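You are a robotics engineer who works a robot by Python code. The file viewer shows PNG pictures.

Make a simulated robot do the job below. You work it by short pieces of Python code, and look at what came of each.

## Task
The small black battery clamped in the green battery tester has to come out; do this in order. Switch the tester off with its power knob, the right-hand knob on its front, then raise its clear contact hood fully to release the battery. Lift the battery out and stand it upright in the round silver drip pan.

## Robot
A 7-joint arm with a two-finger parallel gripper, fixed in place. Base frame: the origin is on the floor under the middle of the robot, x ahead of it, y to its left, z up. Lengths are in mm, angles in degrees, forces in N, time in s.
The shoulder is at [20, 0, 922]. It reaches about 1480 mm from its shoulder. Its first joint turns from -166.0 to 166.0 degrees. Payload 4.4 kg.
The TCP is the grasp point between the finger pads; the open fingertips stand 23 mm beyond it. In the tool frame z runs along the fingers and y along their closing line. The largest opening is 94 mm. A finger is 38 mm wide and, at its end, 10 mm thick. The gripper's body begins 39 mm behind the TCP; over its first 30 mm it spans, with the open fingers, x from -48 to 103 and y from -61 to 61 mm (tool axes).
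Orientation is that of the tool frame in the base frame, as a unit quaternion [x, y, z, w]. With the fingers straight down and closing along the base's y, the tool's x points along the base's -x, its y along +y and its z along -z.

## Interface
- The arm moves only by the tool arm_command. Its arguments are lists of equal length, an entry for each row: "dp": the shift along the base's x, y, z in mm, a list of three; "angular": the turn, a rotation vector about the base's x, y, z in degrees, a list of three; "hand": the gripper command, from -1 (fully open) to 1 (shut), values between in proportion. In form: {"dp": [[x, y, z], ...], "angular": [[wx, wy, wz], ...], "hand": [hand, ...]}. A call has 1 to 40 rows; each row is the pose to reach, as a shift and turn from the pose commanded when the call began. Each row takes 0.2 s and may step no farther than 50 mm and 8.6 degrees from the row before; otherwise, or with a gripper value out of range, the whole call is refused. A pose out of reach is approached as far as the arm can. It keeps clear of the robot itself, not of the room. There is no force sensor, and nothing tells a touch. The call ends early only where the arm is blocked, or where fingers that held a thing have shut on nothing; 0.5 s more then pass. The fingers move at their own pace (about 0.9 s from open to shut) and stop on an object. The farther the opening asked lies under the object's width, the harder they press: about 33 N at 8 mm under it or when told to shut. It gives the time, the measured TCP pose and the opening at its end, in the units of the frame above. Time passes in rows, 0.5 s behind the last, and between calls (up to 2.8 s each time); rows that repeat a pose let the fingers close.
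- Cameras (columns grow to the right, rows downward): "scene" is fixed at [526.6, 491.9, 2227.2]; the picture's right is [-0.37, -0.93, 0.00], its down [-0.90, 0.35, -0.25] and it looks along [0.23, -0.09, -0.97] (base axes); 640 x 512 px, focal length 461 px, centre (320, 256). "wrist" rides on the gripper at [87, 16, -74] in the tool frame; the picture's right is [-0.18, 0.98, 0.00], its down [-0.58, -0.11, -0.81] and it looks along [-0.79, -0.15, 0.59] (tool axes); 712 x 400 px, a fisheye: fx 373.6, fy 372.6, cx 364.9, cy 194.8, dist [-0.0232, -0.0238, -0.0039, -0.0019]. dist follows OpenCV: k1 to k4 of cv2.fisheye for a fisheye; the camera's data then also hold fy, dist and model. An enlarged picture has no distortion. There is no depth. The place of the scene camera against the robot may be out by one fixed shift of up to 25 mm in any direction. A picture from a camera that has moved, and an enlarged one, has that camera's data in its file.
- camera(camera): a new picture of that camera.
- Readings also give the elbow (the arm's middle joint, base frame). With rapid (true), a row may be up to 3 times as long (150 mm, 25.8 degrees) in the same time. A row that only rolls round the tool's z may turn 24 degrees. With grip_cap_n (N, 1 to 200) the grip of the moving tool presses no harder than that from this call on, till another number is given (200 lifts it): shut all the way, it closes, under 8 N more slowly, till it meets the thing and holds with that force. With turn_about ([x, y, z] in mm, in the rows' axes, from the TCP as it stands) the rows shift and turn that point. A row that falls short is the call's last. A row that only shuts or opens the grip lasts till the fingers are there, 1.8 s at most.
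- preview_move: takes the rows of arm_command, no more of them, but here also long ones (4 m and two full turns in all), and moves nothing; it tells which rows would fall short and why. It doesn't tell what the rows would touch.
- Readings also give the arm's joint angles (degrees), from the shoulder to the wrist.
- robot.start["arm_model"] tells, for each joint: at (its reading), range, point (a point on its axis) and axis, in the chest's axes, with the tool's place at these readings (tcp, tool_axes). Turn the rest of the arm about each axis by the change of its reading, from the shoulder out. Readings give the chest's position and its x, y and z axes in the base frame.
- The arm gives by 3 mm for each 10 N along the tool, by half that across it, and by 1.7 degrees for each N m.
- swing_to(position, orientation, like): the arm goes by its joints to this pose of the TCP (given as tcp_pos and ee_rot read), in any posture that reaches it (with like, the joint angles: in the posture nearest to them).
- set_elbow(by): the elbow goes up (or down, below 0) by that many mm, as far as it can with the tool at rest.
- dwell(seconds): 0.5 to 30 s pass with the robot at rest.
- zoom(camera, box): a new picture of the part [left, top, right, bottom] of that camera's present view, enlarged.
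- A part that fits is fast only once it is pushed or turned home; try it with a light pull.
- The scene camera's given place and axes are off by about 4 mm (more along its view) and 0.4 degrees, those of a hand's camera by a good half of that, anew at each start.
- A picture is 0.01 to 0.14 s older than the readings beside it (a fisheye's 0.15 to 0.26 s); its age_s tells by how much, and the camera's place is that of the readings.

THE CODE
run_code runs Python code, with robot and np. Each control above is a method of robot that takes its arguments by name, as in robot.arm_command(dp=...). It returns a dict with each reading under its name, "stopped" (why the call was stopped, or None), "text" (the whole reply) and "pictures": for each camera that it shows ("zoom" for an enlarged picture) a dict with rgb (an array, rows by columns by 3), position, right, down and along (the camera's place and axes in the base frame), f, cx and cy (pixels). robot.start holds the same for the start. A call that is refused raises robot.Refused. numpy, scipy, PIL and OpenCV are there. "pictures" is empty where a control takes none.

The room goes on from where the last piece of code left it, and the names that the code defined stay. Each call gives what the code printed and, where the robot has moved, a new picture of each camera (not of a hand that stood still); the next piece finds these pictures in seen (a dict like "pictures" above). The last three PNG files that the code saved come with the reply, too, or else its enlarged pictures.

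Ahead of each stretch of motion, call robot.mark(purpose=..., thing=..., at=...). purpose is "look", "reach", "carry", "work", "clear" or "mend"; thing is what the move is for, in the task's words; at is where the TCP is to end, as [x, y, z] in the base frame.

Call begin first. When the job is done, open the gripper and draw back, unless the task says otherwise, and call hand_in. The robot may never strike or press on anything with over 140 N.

Request:
begin()

```text
The code runs in /workdir/runs/start0.
time_s: 0.0
tcp_pos: [671.3, -376.8, 1486.9]
ee_rot: [0.0, 1.0, 0.0, 0.0]
grip_width: 94.1
joint angles: [30.0, 6.8, 0.2, 80.4, 0.0, 92.6, -30.0]
elbow: [133.6, -61.7, 1586.6]
chest position: [-0.5, -0.5, 922.5]
chest axes: [[1.0, 0.0002, 0.0], [-0.0002, 1.0, 0.0], [0.0, 0.0, 1.0]]
at 0 s; pictures: scene, wrist
```

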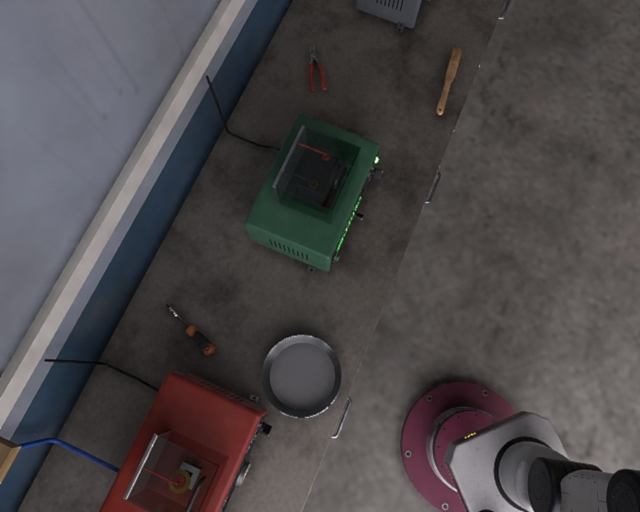

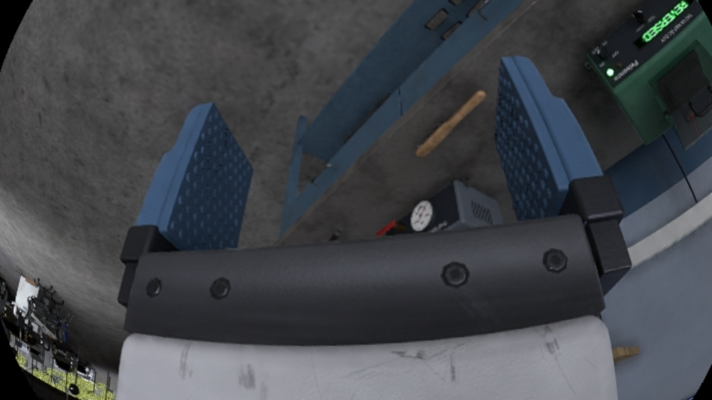

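```python
print(robot.start.keys())
print(robot.start['text'])
print(robot.start['arm_model'])
for k,v in robot.start['pictures'].items():
    print(k,{a:b for a,b in v.items() if a!='rgb'})
z1=robot.zoom(camera='scene',box=[230,100,410,280])
z2=robot.zoom(camera='wrist',box=[570,0,712,150])
for z in (z1,z2):
    print(z['text']); print({a:b for a,b in z['pictures']['zoom'].items() if a!='rgb'}, z['pictures']['zoom']['rgb'].shape)
```

```text
dict_keys(['stopped', 'text', 'time_s', 'tcp_pos', 'ee_rot', 'grip_width', 'joint angles', 'elbow', 'chest position', 'chest axes', 'pictures', 'arm_model'])
time_s: 0.0
tcp_pos: [671.3, -376.8, 1486.9]
ee_rot: [0.0, 1.0, 0.0, 0.0]
grip_width: 94.1
joint angles: [30.0, 6.8, 0.2, 80.4, 0.0, 92.6, -30.0]
elbow: [133.6, -61.7, 1586.6]
chest position: [-0.5, -0.5, 922.5]
chest axes: [[1.0, 0.0002, 0.0], [-0.0002, 1.0, 0.0], [0.0, 0.0, 1.0]]
{'at': [30.01, 6.84, 0.24, 80.35, -0.01, 92.56, -30.02], 'range': [[-164.0, 164.0], [-84.0, 118.0], [-26.0, 95.0], [2.0, 147.0], [-164.0, 164.0], [-115.0, 115.0], [-172.0, 172.0]], 'point': [[20.0, 0.0, -221.9], [20.0, 0.0, 0.0], [54.9, -20.1, 335.6], [133.0, -65.3, 665.0], [303.8, -164.0, 722.8], [670.9, -376.0, 741.8], [670.9, -376.0, 671.8]], 'axis': [[0.0, 0.0, -1.0], [0.5002, 0.8659, 0.0], [0.5002, 0.8659, 0.0], [0.5002, 0.8659, 0.0], [0.8651, -0.4997, 0.0447], [0.5002, 0.8659, -0.0001], [-0.0001, -0.0001, -1.0]], 'slides': [False, False, False, False, False, False, False], 'tcp': [670.9, -376.0, 564.8], 'tool_axes': [[-1.0, -0.0002, 0.0001], [-0.0002, 1.0, -0.0001], [-0.0001, -0.0001, -1.0]]}
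scene {'position': array([ 526.6,  491.9, 2227.2]), 'right': array([-0.3655, -0.9308,  0.    ]), 'down': array([-0.9016,  0.354 , -0.2484]), 'along': array([ 0.2313, -0.0908, -0.9686]), 'f': 461.2, 'cx': 320.0, 'cy': 256.0, 'age_s': 0.018}
wrist {'position': array([ 583.4, -358. , 1561.4]), 'right': array([ 0.1831,  0.9831, -0.0015]), 'down': array([ 0.5821, -0.1072,  0.8061]), 'along': array([ 0.7922, -0.1485, -0.5919]), 'f': 373.6, 'cx': 364.9, 'cy': 194.8, 'fy': 372.6, 'dist': array([-0.0232, -0.0238, -0.0039, -0.0019]), 'model': 'fisheye', 'age_s': 0.201}
2.84 times; it has an f, cx and cy of its own
{'position': array([ 526.6,  491.9, 2227.2]), 'right': array([-0.3655, -0.9308,  0.    ]), 'down': array([-0.9016,  0.354 , -0.2484]), 'along': array([ 0.2313, -0.0908, -0.9686]), 'f': 1311.7, 'cx': 320.0, 'cy': 443.7, 'age_s': 0.018} (512, 640, 3)
0.95 times; it has an f, cx and cy of its own
{'position': array([ 583.4, -358. , 1561.4]), 'right': array([ 0.1831,  0.9831, -0.0015]), 'down': array([ 0.5821, -0.1072,  0.8061]), 'along': array([ 0.7922, -0.1485, -0.5919]), 'f': 354.5, 'cx': -48.4, 'cy': 760.2, 'age_s': 0.201} (712, 712, 3)
at 0 s; pictures: 002_zoom.png, 003_zoom.png
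```

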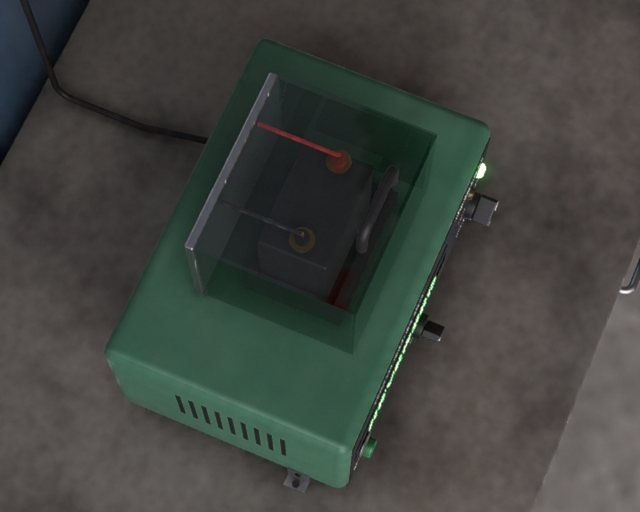

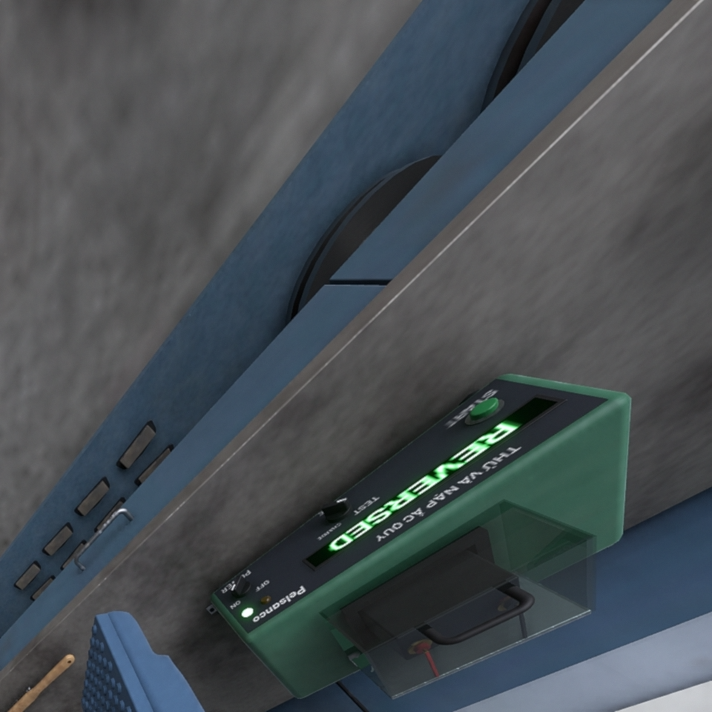

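```python
import cv2
from PIL import Image
from scipy.spatial.transform import Rotation as Rot
def Z(cam,box):
    return robot.zoom(camera=cam,box=box)['pictures']['zoom']
def ray(p,u,v):
    if p.get('model')=='fisheye':
        K=np.array([[p['f'],0,p['cx']],[0,p['fy'],p['cy']],[0,0,1]])
        x,y=cv2.fisheye.undistortPoints(np.array([[[u,v]]],float),K,np.array(p['dist']))[0,0]
    else:
        x=(u-p['cx'])/p['f'];y=(v-p['cy'])/p['f']
    d=p['along']+x*p['right']+y*p['down']
    return np.array(p['position'],float),d/np.linalg.norm(d)
def tri(*obs):
    A=np.zeros((3,3));b=np.zeros(3);R=[]
    for p,u,v in obs:
        o,d=ray(p,u,v);M=np.eye(3)-np.outer(d,d);A+=M;b+=M@o;R.append((o,M))
    X=np.linalg.solve(A,b)
    return X.round(1),[round(float(np.linalg.norm(M@(X-o))),1) for o,M in R]
def onz(p,u,v,z):
    o,d=ray(p,u,v);return (o+d*(z-o[2])/d[2]).round(1)
def onplane(p,u,v,P,n):
    o,d=ray(p,u,v);return (o+d*((np.array(P)-o)@n)/(d@n))
def proj(p,X):
    q=np.array(X,float)-p['position'];c=np.array([q@p['right'],q@p['down'],q@p['along']])
    if p.get('model')=='fisheye':
        r=np.hypot(c[0],c[1]);t=np.arctan2(r,c[2]);k=p['dist']
        td=t*(1+k[0]*t**2+k[1]*t**4+k[2]*t**6+k[3]*t**8)
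        return np.array([p['cx']+p['f']*td*c[0]/r,p['cy']+p['fy']*td*c[1]/r])
    return np.array([p['cx']+p['f']*c[0]/c[2],p['cy']+p['f']*c[1]/c[2]])
S1=z1['pictures']['zoom'];W1=z2['pictures']['zoom']
S2=Z('scene',[290,130,396,215])
W2=Z('wrist',[580,30,650,100])
W3=Z('wrist',[630,40,712,160])
for p in (S2,W2,W3):print({a:b for a,b in p.items() if a!='rgb'})
```

```text
{'position': array([ 526.6,  491.9, 2227.2]), 'right': array([-0.3655, -0.9308,  0.    ]), 'down': array([-0.9016,  0.354 , -0.2484]), 'along': array([ 0.2313, -0.0908, -0.9686]), 'f': 2777.8, 'cx': 181.5, 'cy': 759.0, 'age_s': 0.018}
{'position': array([ 583.4, -358. , 1561.4]), 'right': array([ 0.1831,  0.9831, -0.0015]), 'down': array([ 0.5821, -0.1072,  0.8061]), 'along': array([ 0.7922, -0.1485, -0.5919]), 'f': 1565.5, 'cx': -1061.8, 'cy': 1104.6, 'age_s': 0.201}
{'position': array([ 583.4, -358. , 1561.4]), 'right': array([ 0.1831,  0.9831, -0.0015]), 'down': array([ 0.5821, -0.1072,  0.8061]), 'along': array([ 0.7922, -0.1485, -0.5919]), 'f': 792.1, 'cx': -703.3, 'cy': 718.4, 'age_s': 0.201}
at 0 s; pictures: 004_zoom.png, 005_zoom.png, 006_zoom.png
```

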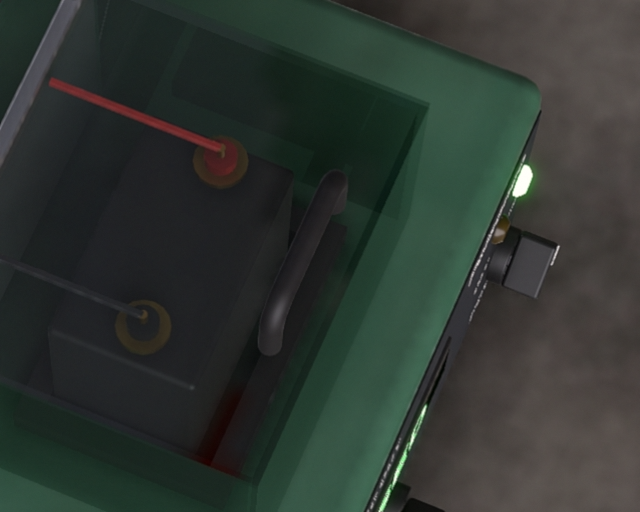

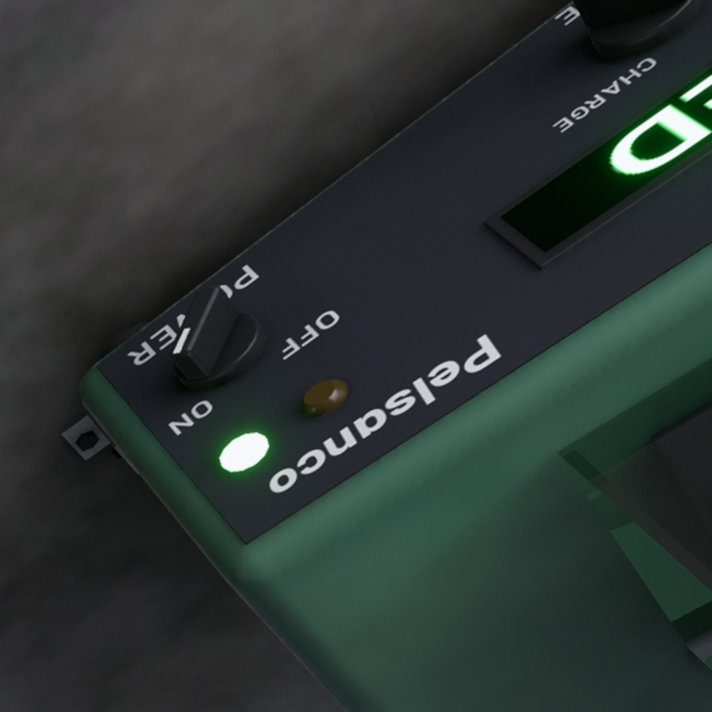

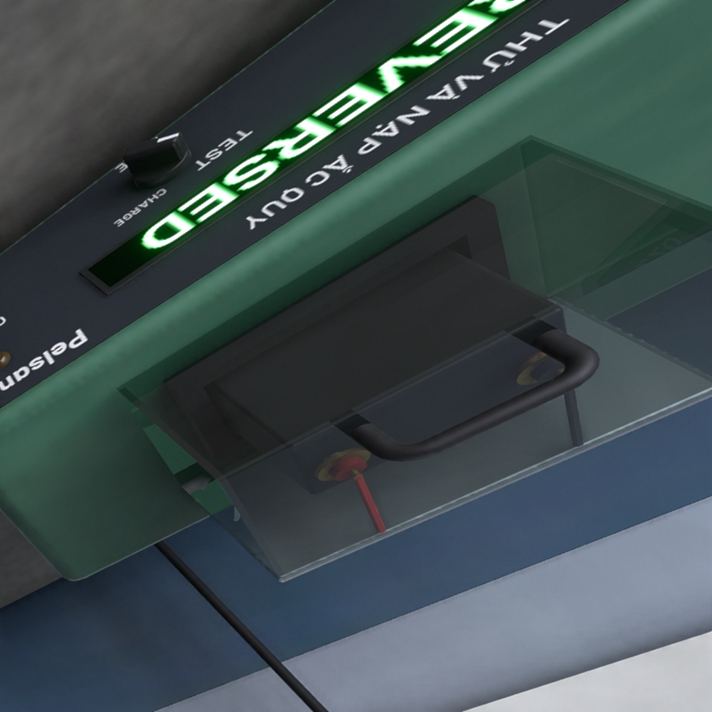

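```python
pts={
'led':[(S2,523,180),(W2,245,452)],
'amber':[(S2,501,231),(W2,325,396)],
'start':[(S1,372,448),(W1,485,406)],
'red':[(S2,222,152),(W3,355,472)],
'redend':[(S2,52,82),(W3,381,530)],
'hoodR':[(S1,273,75),(W3,281,580)],
'hoodL':[(S1,187,247),(W1,592,610)],
'hoodfrontR':[(S2,429,103),(W3,118,389)],
'hoodfrontL':[(S1,353,353),(W3,531,136)],
'knobmark':[(S2,556,254),(W2,182,342)],
'handleR':[(S2,333,182),(W3,397,453)],
'handleL':[(S2,270,335),(W3,590,362)],
'cornerTR':[(S2,538,90),(W2,243,575)],
'cornerTL':[(S1,345,449),(W1,622,398)],
'cornerBR':[(S1,262,42),(W3,72,578)],
'cornerBL':[(S1,108,352),(W1,622,541)],
}
for k,o in pts.items():print(k,*tri(*o))
```

```text
led [1041.8  106.9  958.9] [2.5, 2.5]
amber [1021.   127.6  958.1] [2.2, 2.2]
start [815.6 319.4 902.4] [3.2, 3.2]
red [1036.8  272.5 1117.7] [3.0, 3.0]
redend [1094.7  329.8 1120.1] [2.4, 2.4]
hoodR [1138.   299.3 1119.7] [1.9, 1.9]
hoodL [1002.4  434.1 1119.2] [4.0, 4.0]
hoodfrontR [1035.6  165.3 1036.6] [27.8, 27.8]
hoodfrontL [ 885.8  315.8 1014.9] [3.1, 3.1]
knobmark [1016.9   93.1  912.1] [2.3, 2.3]
handleR [ 992.4  240.1 1149.6] [2.5, 2.5]
handleL [ 940.4  289.8 1149.4] [0.0, 0.0]
cornerTR [1064.6   95.5 1006.2] [1.4, 1.4]
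cornerTL [ 800.9  357.4 1004.5] [3.9, 3.9]
cornerBR [1244.6  275.3 1001.7] [0.8, 0.8]
cornerBL [ 976.9  536.8 1011.2] [1.4, 1.4]
at 0 s; pictures: none, as the robot has not moved
```

```python
S3=Z('scene',[400,35,520,131])
W4=Z('wrist',[400,70,500,170])
S4=Z('scene',[240,325,368,427])
for p in (S3,W4,S4):print({a:b for a,b in p.items() if a!='rgb'})
```

```text
{'position': array([ 526.6,  491.9, 2227.2]), 'right': array([-0.3655, -0.9308,  0.    ]), 'down': array([-0.9016,  0.354 , -0.2484]), 'along': array([ 0.2313, -0.0908, -0.9686]), 'f': 2459.5, 'cx': -426.7, 'cy': 1178.7, 'age_s': 0.018}
{'position': array([ 583.4, -358. , 1561.4]), 'right': array([ 0.1831,  0.9831, -0.0015]), 'down': array([ 0.5821, -0.1072,  0.8061]), 'along': array([ 0.7922, -0.1485, -0.5919]), 'f': 2347.1, 'cx': -221.4, 'cy': 866.5, 'age_s': 0.201}
{'position': array([ 526.6,  491.9, 2227.2]), 'right': array([-0.3655, -0.9308,  0.    ]), 'down': array([-0.9016,  0.354 , -0.2484]), 'along': array([ 0.2313, -0.0908, -0.9686]), 'f': 2305.8, 'cx': 400.0, 'cy': -344.0, 'age_s': 0.018}
at 0 s; pictures: 007_zoom.png, 008_zoom.png, 009_zoom.png
```

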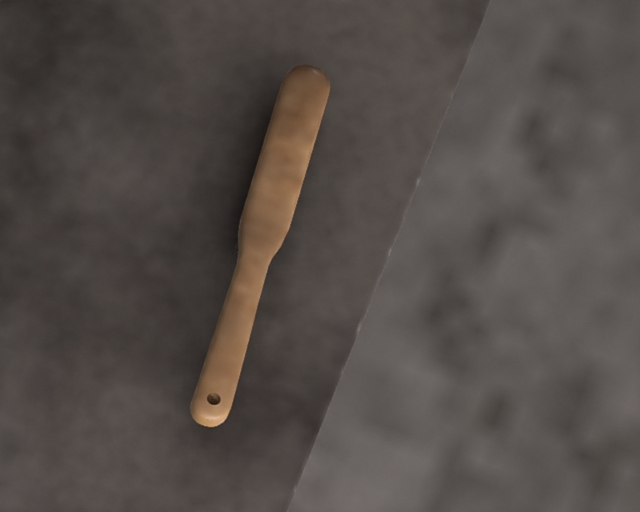

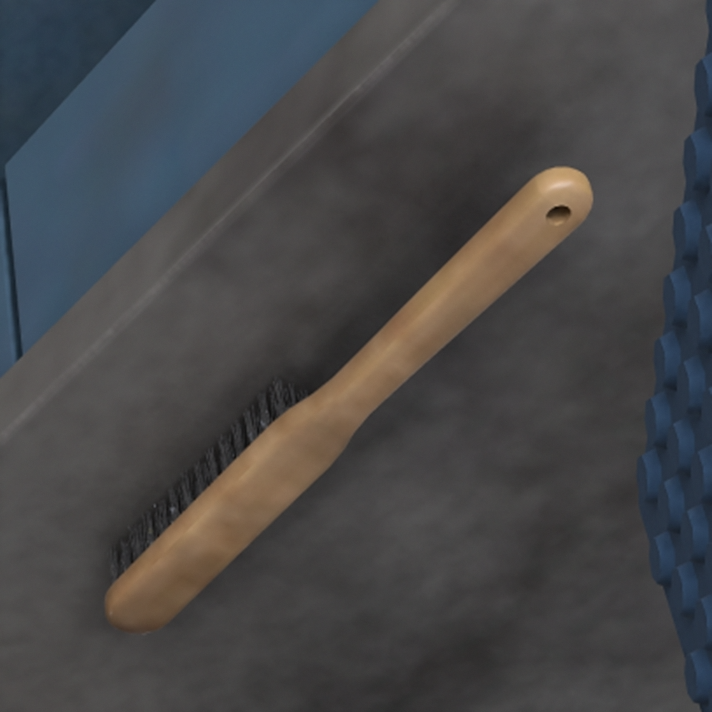

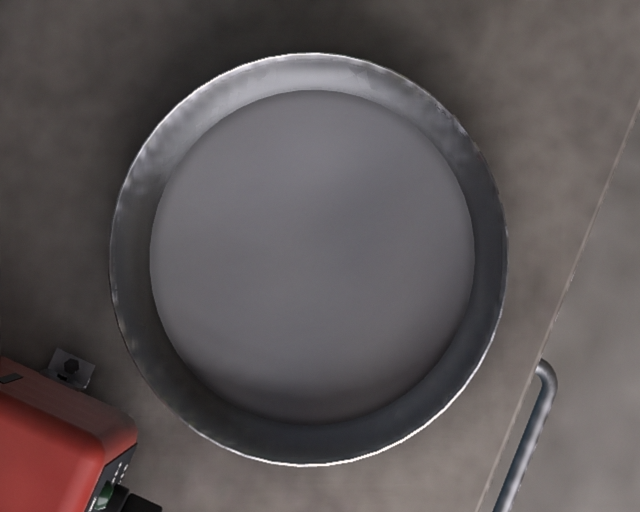

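```python
S0=robot.start['pictures']['scene'];W0=robot.start['pictures']['wrist']
print('brush hole',tri((S3,214,399),(W4,559,214)))
def plane(p,a,b):
    o,d1=ray(p,*a);_,d2=ray(p,*b);n=np.cross(d1,d2);n/=np.linalg.norm(n);return o,n
o,n=plane(W1,(700,2),(180,480))
for p,uv in ((S3,(488,2)),(S3,(288,510)),(S4,(639,102)),(S4,(477,510))):
    X=onplane(p,*uv,o,n);print(X.round(1),(X[0]-X[1])/2**.5,(X[0]+X[1])/2**.5)
yaw=np.radians(45.2)
Wv=np.array([np.cos(yaw),np.sin(yaw),0]);Uv=np.array([np.sin(yaw),-np.cos(yaw),0]);Zv=np.array([0,0,1.])
def T(X):X=np.array(X,float);return np.array([X@Uv,X@Wv,X[2]]).round(1)
def B(u,w,z):return u*Uv+w*Wv+z*Zv
for k,o in pts.items():print(k,T(tri(*o)[0]))
for w in (812,815,818):
  print(w)
  for k,uv in dict(ON=(191,417),OFF=(311,335),knobbase=(222,352),power=(193,315),panelBR=(98,366),panelTR=(246,543)).items():
    print(k,T(onplane(W2,*uv,B(0,w,0),Wv)))
for w in (785,):
  for k,uv in dict(a=(173,350),b=(183,355),c=(218,288),d=(207,283)).items():
    print(k,T(onplane(W2,*uv,B(0,w,0),Wv)))
for uv in [(493,281),(510,226),(503,285),(521,232),(536,297),(558,243)]:
    print(uv,T(onz(S2,*uv,905)))
```

```text
brush hole (array([1165.7, -183.6,  875.9]), [1.6, 1.6])
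[1502.3 -631.2  653.1] 1508.6258557829015 615.9119235281113
[1144.1 -271.3  724.2] 1000.822759932742 617.2168564328258
[552.7 329.2 835. ] 157.99861350950056 623.5668317548561
[379.5 503.7 868.8] -87.81715224860213 624.5489555912571
led [663.9 809.9 958.9]
amber [634.6 810.  958.1]
start [353.7 801.3 902.4]
red [ 543.7  923.9 1117.7]
redend [ 544.4 1005.4 1120.1]
hoodR [ 596.6 1014.2 1119.7]
hoodL [ 405.4 1014.3 1119.2]
hoodfrontR [ 618.4  847.  1036.6]
hoodfrontL [ 406.   848.2 1014.9]
knobmark [656.  782.6 912.1]
handleR [ 535.   869.6 1149.6]
handleL [ 463.1  868.3 1149.4]
cornerTR [ 688.1  817.9 1006.2]
cornerTL [ 316.5  817.9 1004.5]
cornerBR [ 689.1 1072.3 1001.7]
cornerBL [ 314.9 1069.3 1011.2]
812
ON [667.4 812.  920.3]
OFF [623.  812.  921.9]
knobbase [646.2 812.  899.3]
power [644.9 812.  869.9]
panelBR [680.1 812.  859. ]
panelTR [679.9 812.  996.8]
815
ON [667.4 815.  917.3]
OFF [622.8 815.  919. ]
knobbase [646.1 815.  896.3]
power [644.8 815.  866.8]
panelBR [680.2 815.  855.8]
panelTR [679.9 815.  994.2]
818
ON [667.4 818.  914.4]
OFF [622.6 818.  916.1]
knobbase [646.  818.  893.3]
power [644.7 818.  863.6]
panelBR [680.3 818.  852.6]
panelTR [680.  818.  991.6]
a [657.8 785.  908.3]
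b [656.5 785.  914.3]
c [634.5 785.  894.4]
d [635.9 785.  887.9]
(493, 281) [634.8 808.2 905. ]
(510, 226) [666.8 811.6 905. ]
(503, 285) [634.7 802.7 905. ]
(521, 232) [665.9 805.1 905. ]
(536, 297) [635.3 784.7 905. ]
(558, 243) [667.8 785.3 905. ]
at 0 s; pictures: none, as the robot has not moved
```

```python
R0=Rot.from_quat(robot.start['ee_rot']).as_matrix();P0=np.array(robot.start['tcp_pos'])
def totool(X):return (R0.T@(X-P0)).round(1)
for uv in [(213,102),(253,168),(238,247),(168,232),(190,165)]:
    print('L',uv,totool(onplane(W0,*uv,P0+R0@[0,-47,0],R0[:,1])))
for uv in [(501,57),(495,135),(517,219),(560,205),(530,120)]:
    print('R',uv,totool(onplane(W0,*uv,P0+R0@[0,47,0],R0[:,1])))
print('bracket',T(onplane(W2,86,440,B(700,0,0),Uv)),T(onz(S1,297,481,848)),T(onz(W2,86,440,848)))
Image.fromarray(W0['rgb']).resize((1424,800),Image.LANCZOS).save('w0.png')
S5=Z('scene',[340,140,404,191])
Image.fromarray(S5['rgb']).save('s5.png')
S6=Z('scene',[255,118,361,203])
Image.fromarray(np.clip((S6['rgb']/255.)**0.6*300,0,255).astype('uint8')).resize((1280,1024),Image.LANCZOS).save('s6.png')
```

```text
L (213, 102) [ 22.5 -47.   21.4]
L (253, 168) [-14.3 -47.   21.7]
L (238, 247) [-15.8 -47.  -14.2]
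L (168, 232) [ 21.4 -47.  -30. ]
L (190, 165) [ 21.4 -47.   -6.6]
R (501, 57) [27.7 47.  14.2]
R (495, 135) [-4.8 47.  14.3]
R (517, 219) [ -7.   47.  -18.6]
R (560, 205) [ 26.4  47.  -36.3]
R (530, 120) [ 27.4  47.  -12.7]
bracket [700.  820.3 885.1] [304.  866.7 848. ] [701.8 856.6 848. ]
at 0 s; pictures: w0.png, s5.png, s6.png
```

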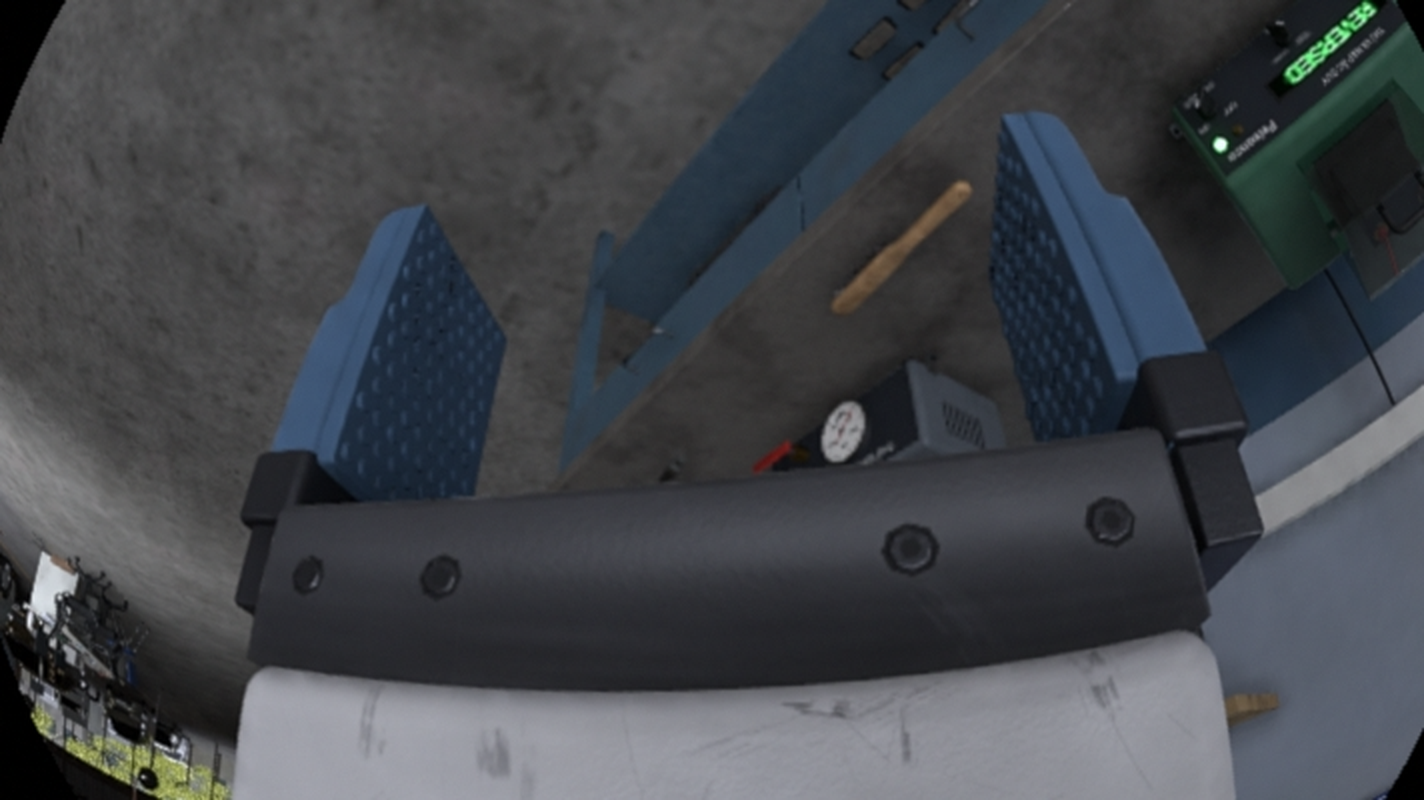

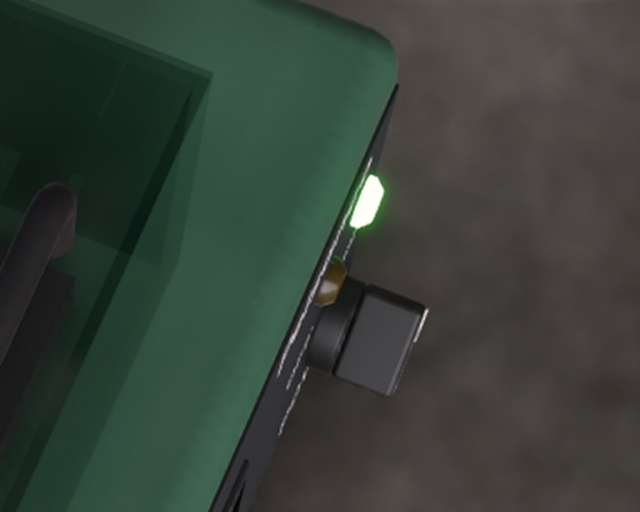

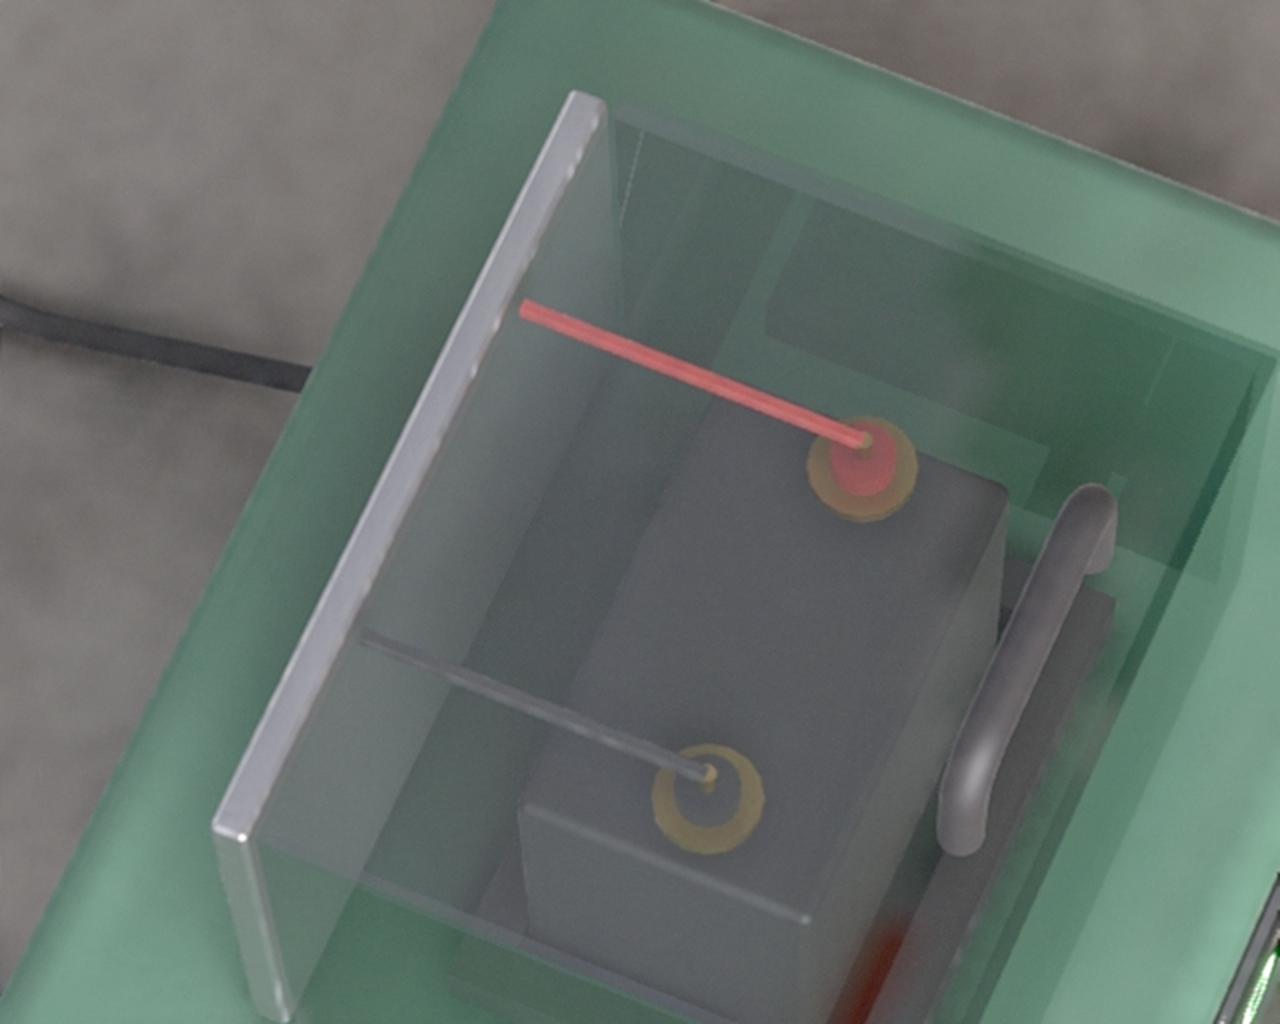

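```python
AM=robot.start['arm_model'];CH=np.array([0,0,922.3])
lo=np.array(AM['range'])[:,0];hi=np.array(AM['range'])[:,1]
def fk(q,full=False):
    M=np.eye(4);P=[]
    for i in range(7):
        a=np.array(AM['axis'][i]);a=a/np.linalg.norm(a);p=np.array(AM['point'][i])
        P.append(M[:3,:3]@p+M[:3,3]+CH)
        R=Rot.from_rotvec(a*np.radians(q[i]-AM['at'][i])).as_matrix()
        N=np.eye(4);N[:3,:3]=R;N[:3,3]=p-R@p;M=M@N
    pos=M[:3,:3]@np.array(AM['tcp'])+M[:3,3]+CH;R=M[:3,:3]@np.array(AM['tool_axes']).T
    return (pos,R,np.array(P)) if full else (pos,R)
from scipy.optimize import least_squares
def ik(P,R,q0,lim=True):
    def f(q):
        p,r=fk(q);return np.r_[p-P,np.degrees(Rot.from_matrix(r@R.T).as_rotvec())*5,(q-q0)*0.02]
    s=least_squares(f,np.clip(q0,lo+.01,hi-.01),bounds=(lo,hi)) if lim else least_squares(f,q0)
    return s.x,np.linalg.norm(s.fun[:6])
def Rknob(roll,th=30):
    t=np.radians(th);z=Wv*np.cos(t)-Zv*np.sin(t);x=Wv*np.sin(t)+Zv*np.cos(t);y=np.cross(z,x)
    return Rot.from_rotvec(Wv*np.radians(roll)).as_matrix()@np.c_[x,y,z]
print(T(Rknob(45)[:,0]*100))
q0=np.array(robot.start['joint angles'])
K=B(648,793,900)
for seed in ([0,20,20,90,90,-40,90],[0,20,20,90,-90,-40,-90],[0,20,20,90,90,40,90],[0,20,20,90,-90,40,-90],[0,20,20,90,-90,40,90]):
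    q=np.array(seed,float);print(seed)
    for roll in (45,0,-45):
        q,e=ik(K-Wv*22,Rknob(roll),q);print(roll,q.round(0),round(e,1))
Ppre=K-Wv*22-Rknob(45)[:,2]*60
rv=Rot.from_matrix(Rknob(45)@R0.T).as_rotvec();print(np.degrees(rv),np.degrees(np.linalg.norm(rv)))
q=q0.copy()
for s in np.linspace(0,1,21):
    q,e=ik(P0+(Ppre-P0)*s,Rot.from_rotvec(rv*s).as_matrix()@R0,q);print(round(s,2),q.round(0),round(e,1))
```

```text
[61.2 50.  61.2]
[0, 20, 20, 90, 90, -40, 90]
45 [ 4. 30. 21. 86. 89. 62. 95.] 0.0
0 [ 1. 21. 30. 86. 99. 39. 51.] 0.0
-45 [ -2.   8.  52.  77. 139.  31. -20.] 0.0
[0, 20, 20, 90, -90, -40, -90]
45 [  4.  30.  21.  86. -91. -62. -84.] 0.0
0 [   1.   21.   31.   86.  -81.  -39. -129.] 0.0
-45 [  -2.  -12.   95.   38.  -67.  -22. -172.] 0.6
[0, 20, 20, 90, 90, 40, 90]
45 [ 4. 30. 21. 86. 89. 62. 95.] 0.0
0 [ 1. 21. 31. 86. 99. 39. 51.] 0.0
-45 [ -2.   8.  52.  76. 139.  31. -20.] 0.0
[0, 20, 20, 90, -90, 40, -90]
45 [  4.  30.  21.  86. -91. -62. -85.] 0.0
0 [   1.   21.   30.   86.  -81.  -39. -129.] 0.0
-45 [  -2.  -12.   95.   38.  -67.  -22. -172.] 0.6
[0, 20, 20, 90, -90, 40, 90]
45 [  4.  17.  47.  68. -94. -63. -79.] 0.0
0 [   1.    6.   59.   64.  -90.  -39. -118.] 0.0
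-45 [  -2.  -12.   95.   38.  -67.  -22. -172.] 0.6
[  49.76998168   80.44976523 -135.14548329] 164.96520073936375
0.0 [ 30.   7.   0.  80.  -0.  93. -30.] 0.0
0.05 [ 28.   8.   1.  81.   1.  95. -21.] 0.0
0.1 [ 27.   9.   2.  82.   2.  97. -13.] 0.0
0.15 [25. 10.  2. 82.  4. 99. -5.] 0.0
0.2 [ 24.  11.   3.  82.   7. 100.   4.] 0.0
0.25 [ 23.  13.   4.  83.  10. 102.  12.] 0.0
0.3 [ 22.  14.   5.  83.  14. 102.  20.] 0.0
0.35 [ 21.  15.   5.  84.  18. 102.  27.] 0.0
0.4 [ 20.  16.   6.  85.  23. 101.  35.] 0.0
0.45 [ 19.  18.   7.  85.  27. 100.  42.] 0.0
0.5 [18. 19.  8. 86. 32. 99. 49.] 0.0
0.55 [18. 20.  8. 87. 37. 97. 55.] 0.0
0.6 [17. 21.  9. 87. 42. 94. 61.] 0.0
0.65 [16. 22. 10. 88. 47. 91. 67.] 0.0
0.7 [15. 23. 11. 89. 53. 88. 72.] 0.0
0.75 [14. 25. 12. 90. 58. 84. 77.] 0.0
0.8 [13. 26. 12. 90. 63. 81. 81.] 0.0
0.85 [12. 27. 13. 91. 69. 77. 85.] 0.0
0.9 [10. 28. 14. 91. 74. 73. 89.] 0.0
0.95 [ 9. 29. 15. 92. 80. 69. 92.] 0.0
1.0 [ 7. 31. 16. 92. 87. 65. 95.] 0.0
at 0 s; pictures: none, as the robot has not moved
```

```python
cmdP=P0.copy();cmdR=R0.copy();cmdH=-1.0
def hand_for(w):return float(1-2*w/94.)
def rows_from(path,maxd=45,maxa=8.0,nmin=3,ramp=0.22):
    """path(s)->(P,R,hand), s in 0..1; evenly timed with soft start and stop"""
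    ss=np.linspace(0,1,401);Q=[path(s) for s in ss]
    c=[0]
    for a,b in zip(Q,Q[1:]):
        c.append(c[-1]+max(np.linalg.norm(b[0]-a[0])/maxd,np.degrees(Rot.from_matrix(b[1]@a[1].T).magnitude())/maxa,1e-9))
    c=np.array(c);L=c[-1]
    ra=min(4,L);n=max(nmin,int(np.ceil(L+ra)));r=min(0.5,ra/(L+ra))
    t=np.arange(1,n+1)/n;v=1/(1-r)
    f=np.where(t<r,v*t**2/(2*r),np.where(t>1-r,1-v*(1-t)**2/(2*r),v*(t-r/2)))
    return [path(float(s)) for s in np.interp(f*L,c,ss)]
def args(rows):
    dp=[(p-cmdP).tolist() for p,_,_ in rows];an=[];prev=np.zeros(3)
    for _,R,_ in rows:
        v=np.degrees(Rot.from_matrix(R@cmdR.T).as_rotvec());m=np.linalg.norm(v)
        if m>1e-6:
            alt=v*(m-360)/m
            if np.linalg.norm(alt-prev)<np.linalg.norm(v-prev):v=alt
        an.append(v.tolist());prev=v
    return dict(dp=dp,angular=an,hand=[float(h) for _,_,h in rows])
def show(r):
    R=Rot.from_quat(r['ee_rot']).as_matrix()
    print('stopped',r['stopped'],'t',r['time_s'],'tcp',r['tcp_pos'],'uwz',T(r['tcp_pos']),'cmd',T(cmdP),'rot err',np.degrees(Rot.from_matrix(R@cmdR.T).as_rotvec()).round(2),'grip',r['grip_width'],'q',r['joint angles'],'elbow',r['elbow'])
def go(rows,**kw):
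    global cmdP,cmdR,cmdH,last
    assert len(rows)<=40,len(rows)
    last=robot.arm_command(**args(rows),**kw)
    if last['stopped']:
        print(last['text']);cmdP=np.array(last['tcp_pos']);cmdR=Rot.from_quat(last['ee_rot']).as_matrix()
    else:cmdP,cmdR,cmdH=rows[-1][0].copy(),rows[-1][1].copy(),rows[-1][2]
    show(last);return last
def slerp(Ra,Rb,s):return Rot.from_rotvec(Rot.from_matrix(Rb@Ra.T).as_rotvec()*s).as_matrix()@Ra
def line(P,R=None,h=None,frm=None):
    Pa,Ra,ha=frm or (cmdP.copy(),cmdR.copy(),cmdH)
    R=Ra if R is None else R;h=ha if h is None else h
    return lambda s:(Pa+(P-Pa)*s,slerp(Ra,R,s),ha+(h-ha)*s)
Rk=Rknob(45)
bar=Rot.from_rotvec(Wv*np.radians(45)).apply(Zv)
Pg=B(647,770,899)+5*bar
Ppre=Pg-Rk[:,2]*50
rows=rows_from(line(Ppre,Rk,hand_for(40)))
print(len(rows),T(Ppre))
pv=robot.preview_move(**args(rows+[(Pg,Rk,0)]+[(Pg,Rknob(a),0) for a in (30,15,0,-15,-30,-45,-50)]));print(pv['text'])
```

```text
25 [668.2 726.7 920.2]
every row is in reach
at 0 s; pictures: scene, wrist
```

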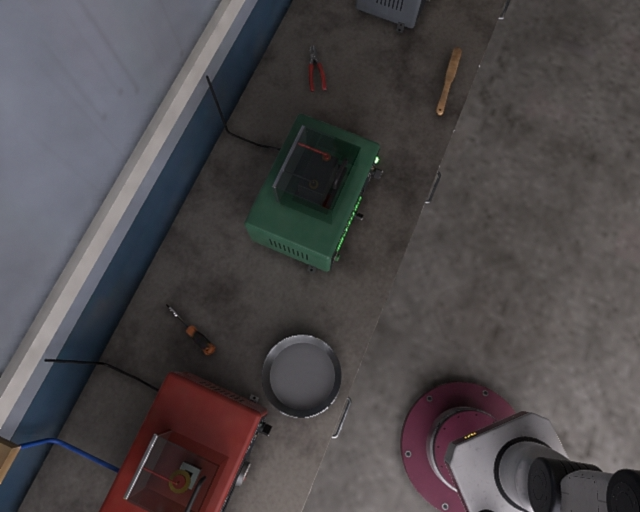

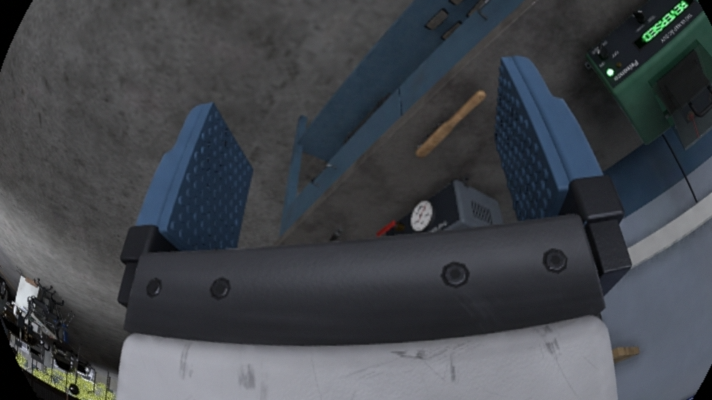

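```python
robot.mark(purpose='reach',thing='power knob',at=Pg.tolist())
r=go(rows)
W5=robot.camera(camera='wrist')['pictures']['wrist']
print(proj(W5,B(647,812,899)),proj(W5,B(647,784,899)))
S7=Z('scene',[340,110,500,238])
W6=Z('wrist',[260,0,440,130])
```

```text
stopped None t 5.5 tcp [985.6, 42.8, 921.2] uwz [669.2 724.9 921.2] cmd [668.2 726.7 920.2] rot err [-0.03  0.13 -0.19] grip 41.1 q [6.9, 29.7, 17.5, 90.1, 86.7, 64.3, 95.5] elbow [467.1, -56.6, 1409.7]
[360.80313178   1.31077981] [366.62789612  50.73430202]
at 6 s; pictures: scene, wrist, 016_zoom.png, 017_zoom.png
```

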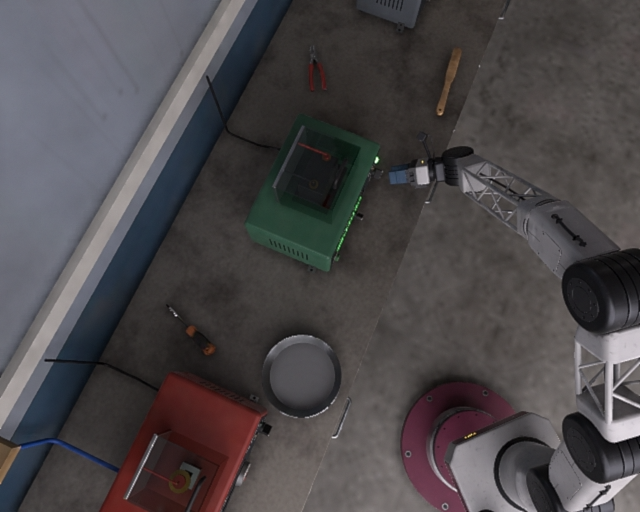

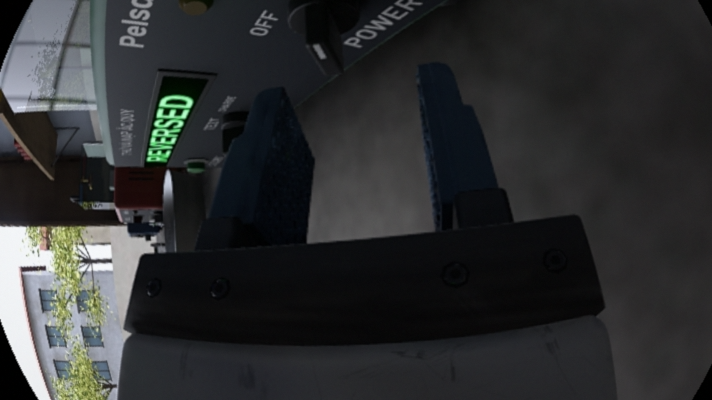

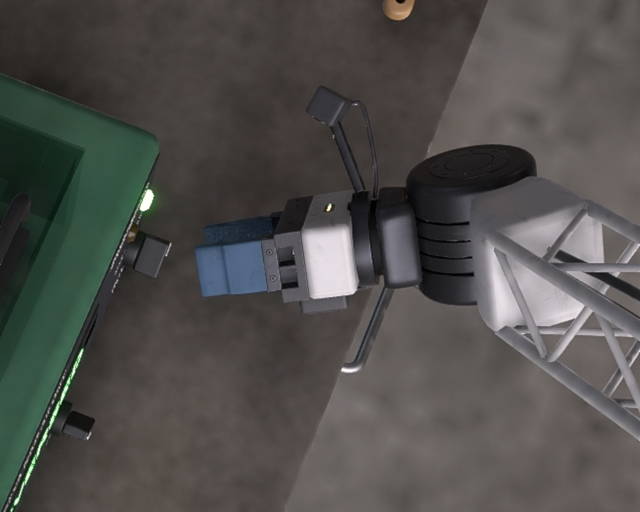

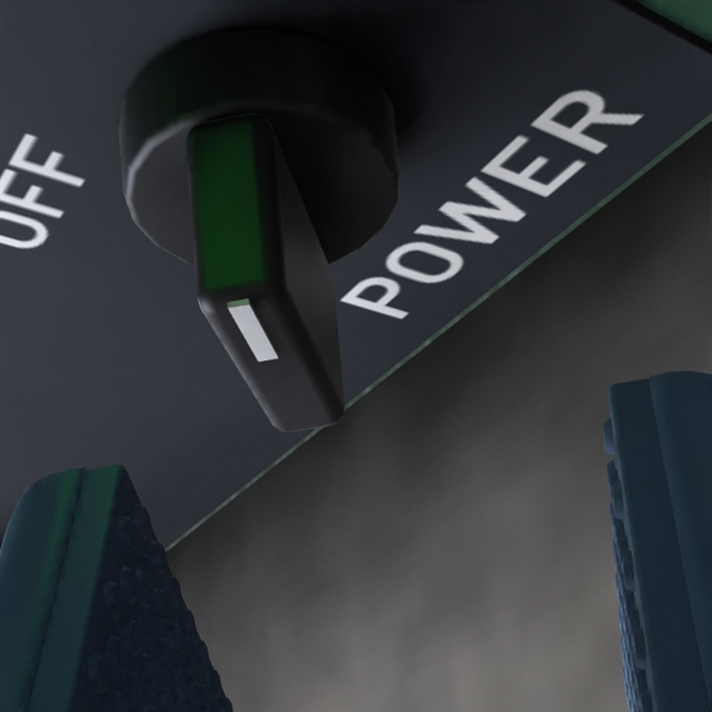

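```python
def sv(p,name,g=0.6,k=1):
    im=Image.fromarray(np.clip((p['rgb']/255.)**g*290,0,255).astype('uint8'))
    if k!=1:im=im.resize((int(im.width*k),int(im.height*k)),Image.LANCZOS)
    im.save(name)
pose5=(np.array(last['tcp_pos']),Rot.from_quat(last['ee_rot']).as_matrix())
W7=Z('wrist',[130,0,300,190])
S8=Z('scene',[360,135,450,207])
W8=Z('wrist',[110,140,230,270])
sv(W7,'a.png');sv(S8,'b.png',k=2);sv(W8,'c.png')
print(pose5[1].T@(W6['position']-pose5[0]),pose5[1].T@W6['along'],R0.T@W0['along'])
print(T(tri((W6,253,331),(W2,182,342))[0]),tri((W6,253,331),(W2,182,342)))
print(T(tri((W5,217,74),(W2,484,225))[0]),tri((W5,217,74),(W2,484,225)))
```

```text
[ 87.30118684  14.82248286 -74.08918125] [-0.79247705 -0.14705147  0.59192401] [-0.7922 -0.1485  0.5919]
[654.4 771.4 925.4] (array([1007.9,   86.2,  925.4]), [2.5, 2.5])
[569.9 799.5 943.4] (array([967.7, 165.7, 943.4]), [2.7, 2.7])
at 6 s; pictures: a.png, b.png, c.png
```

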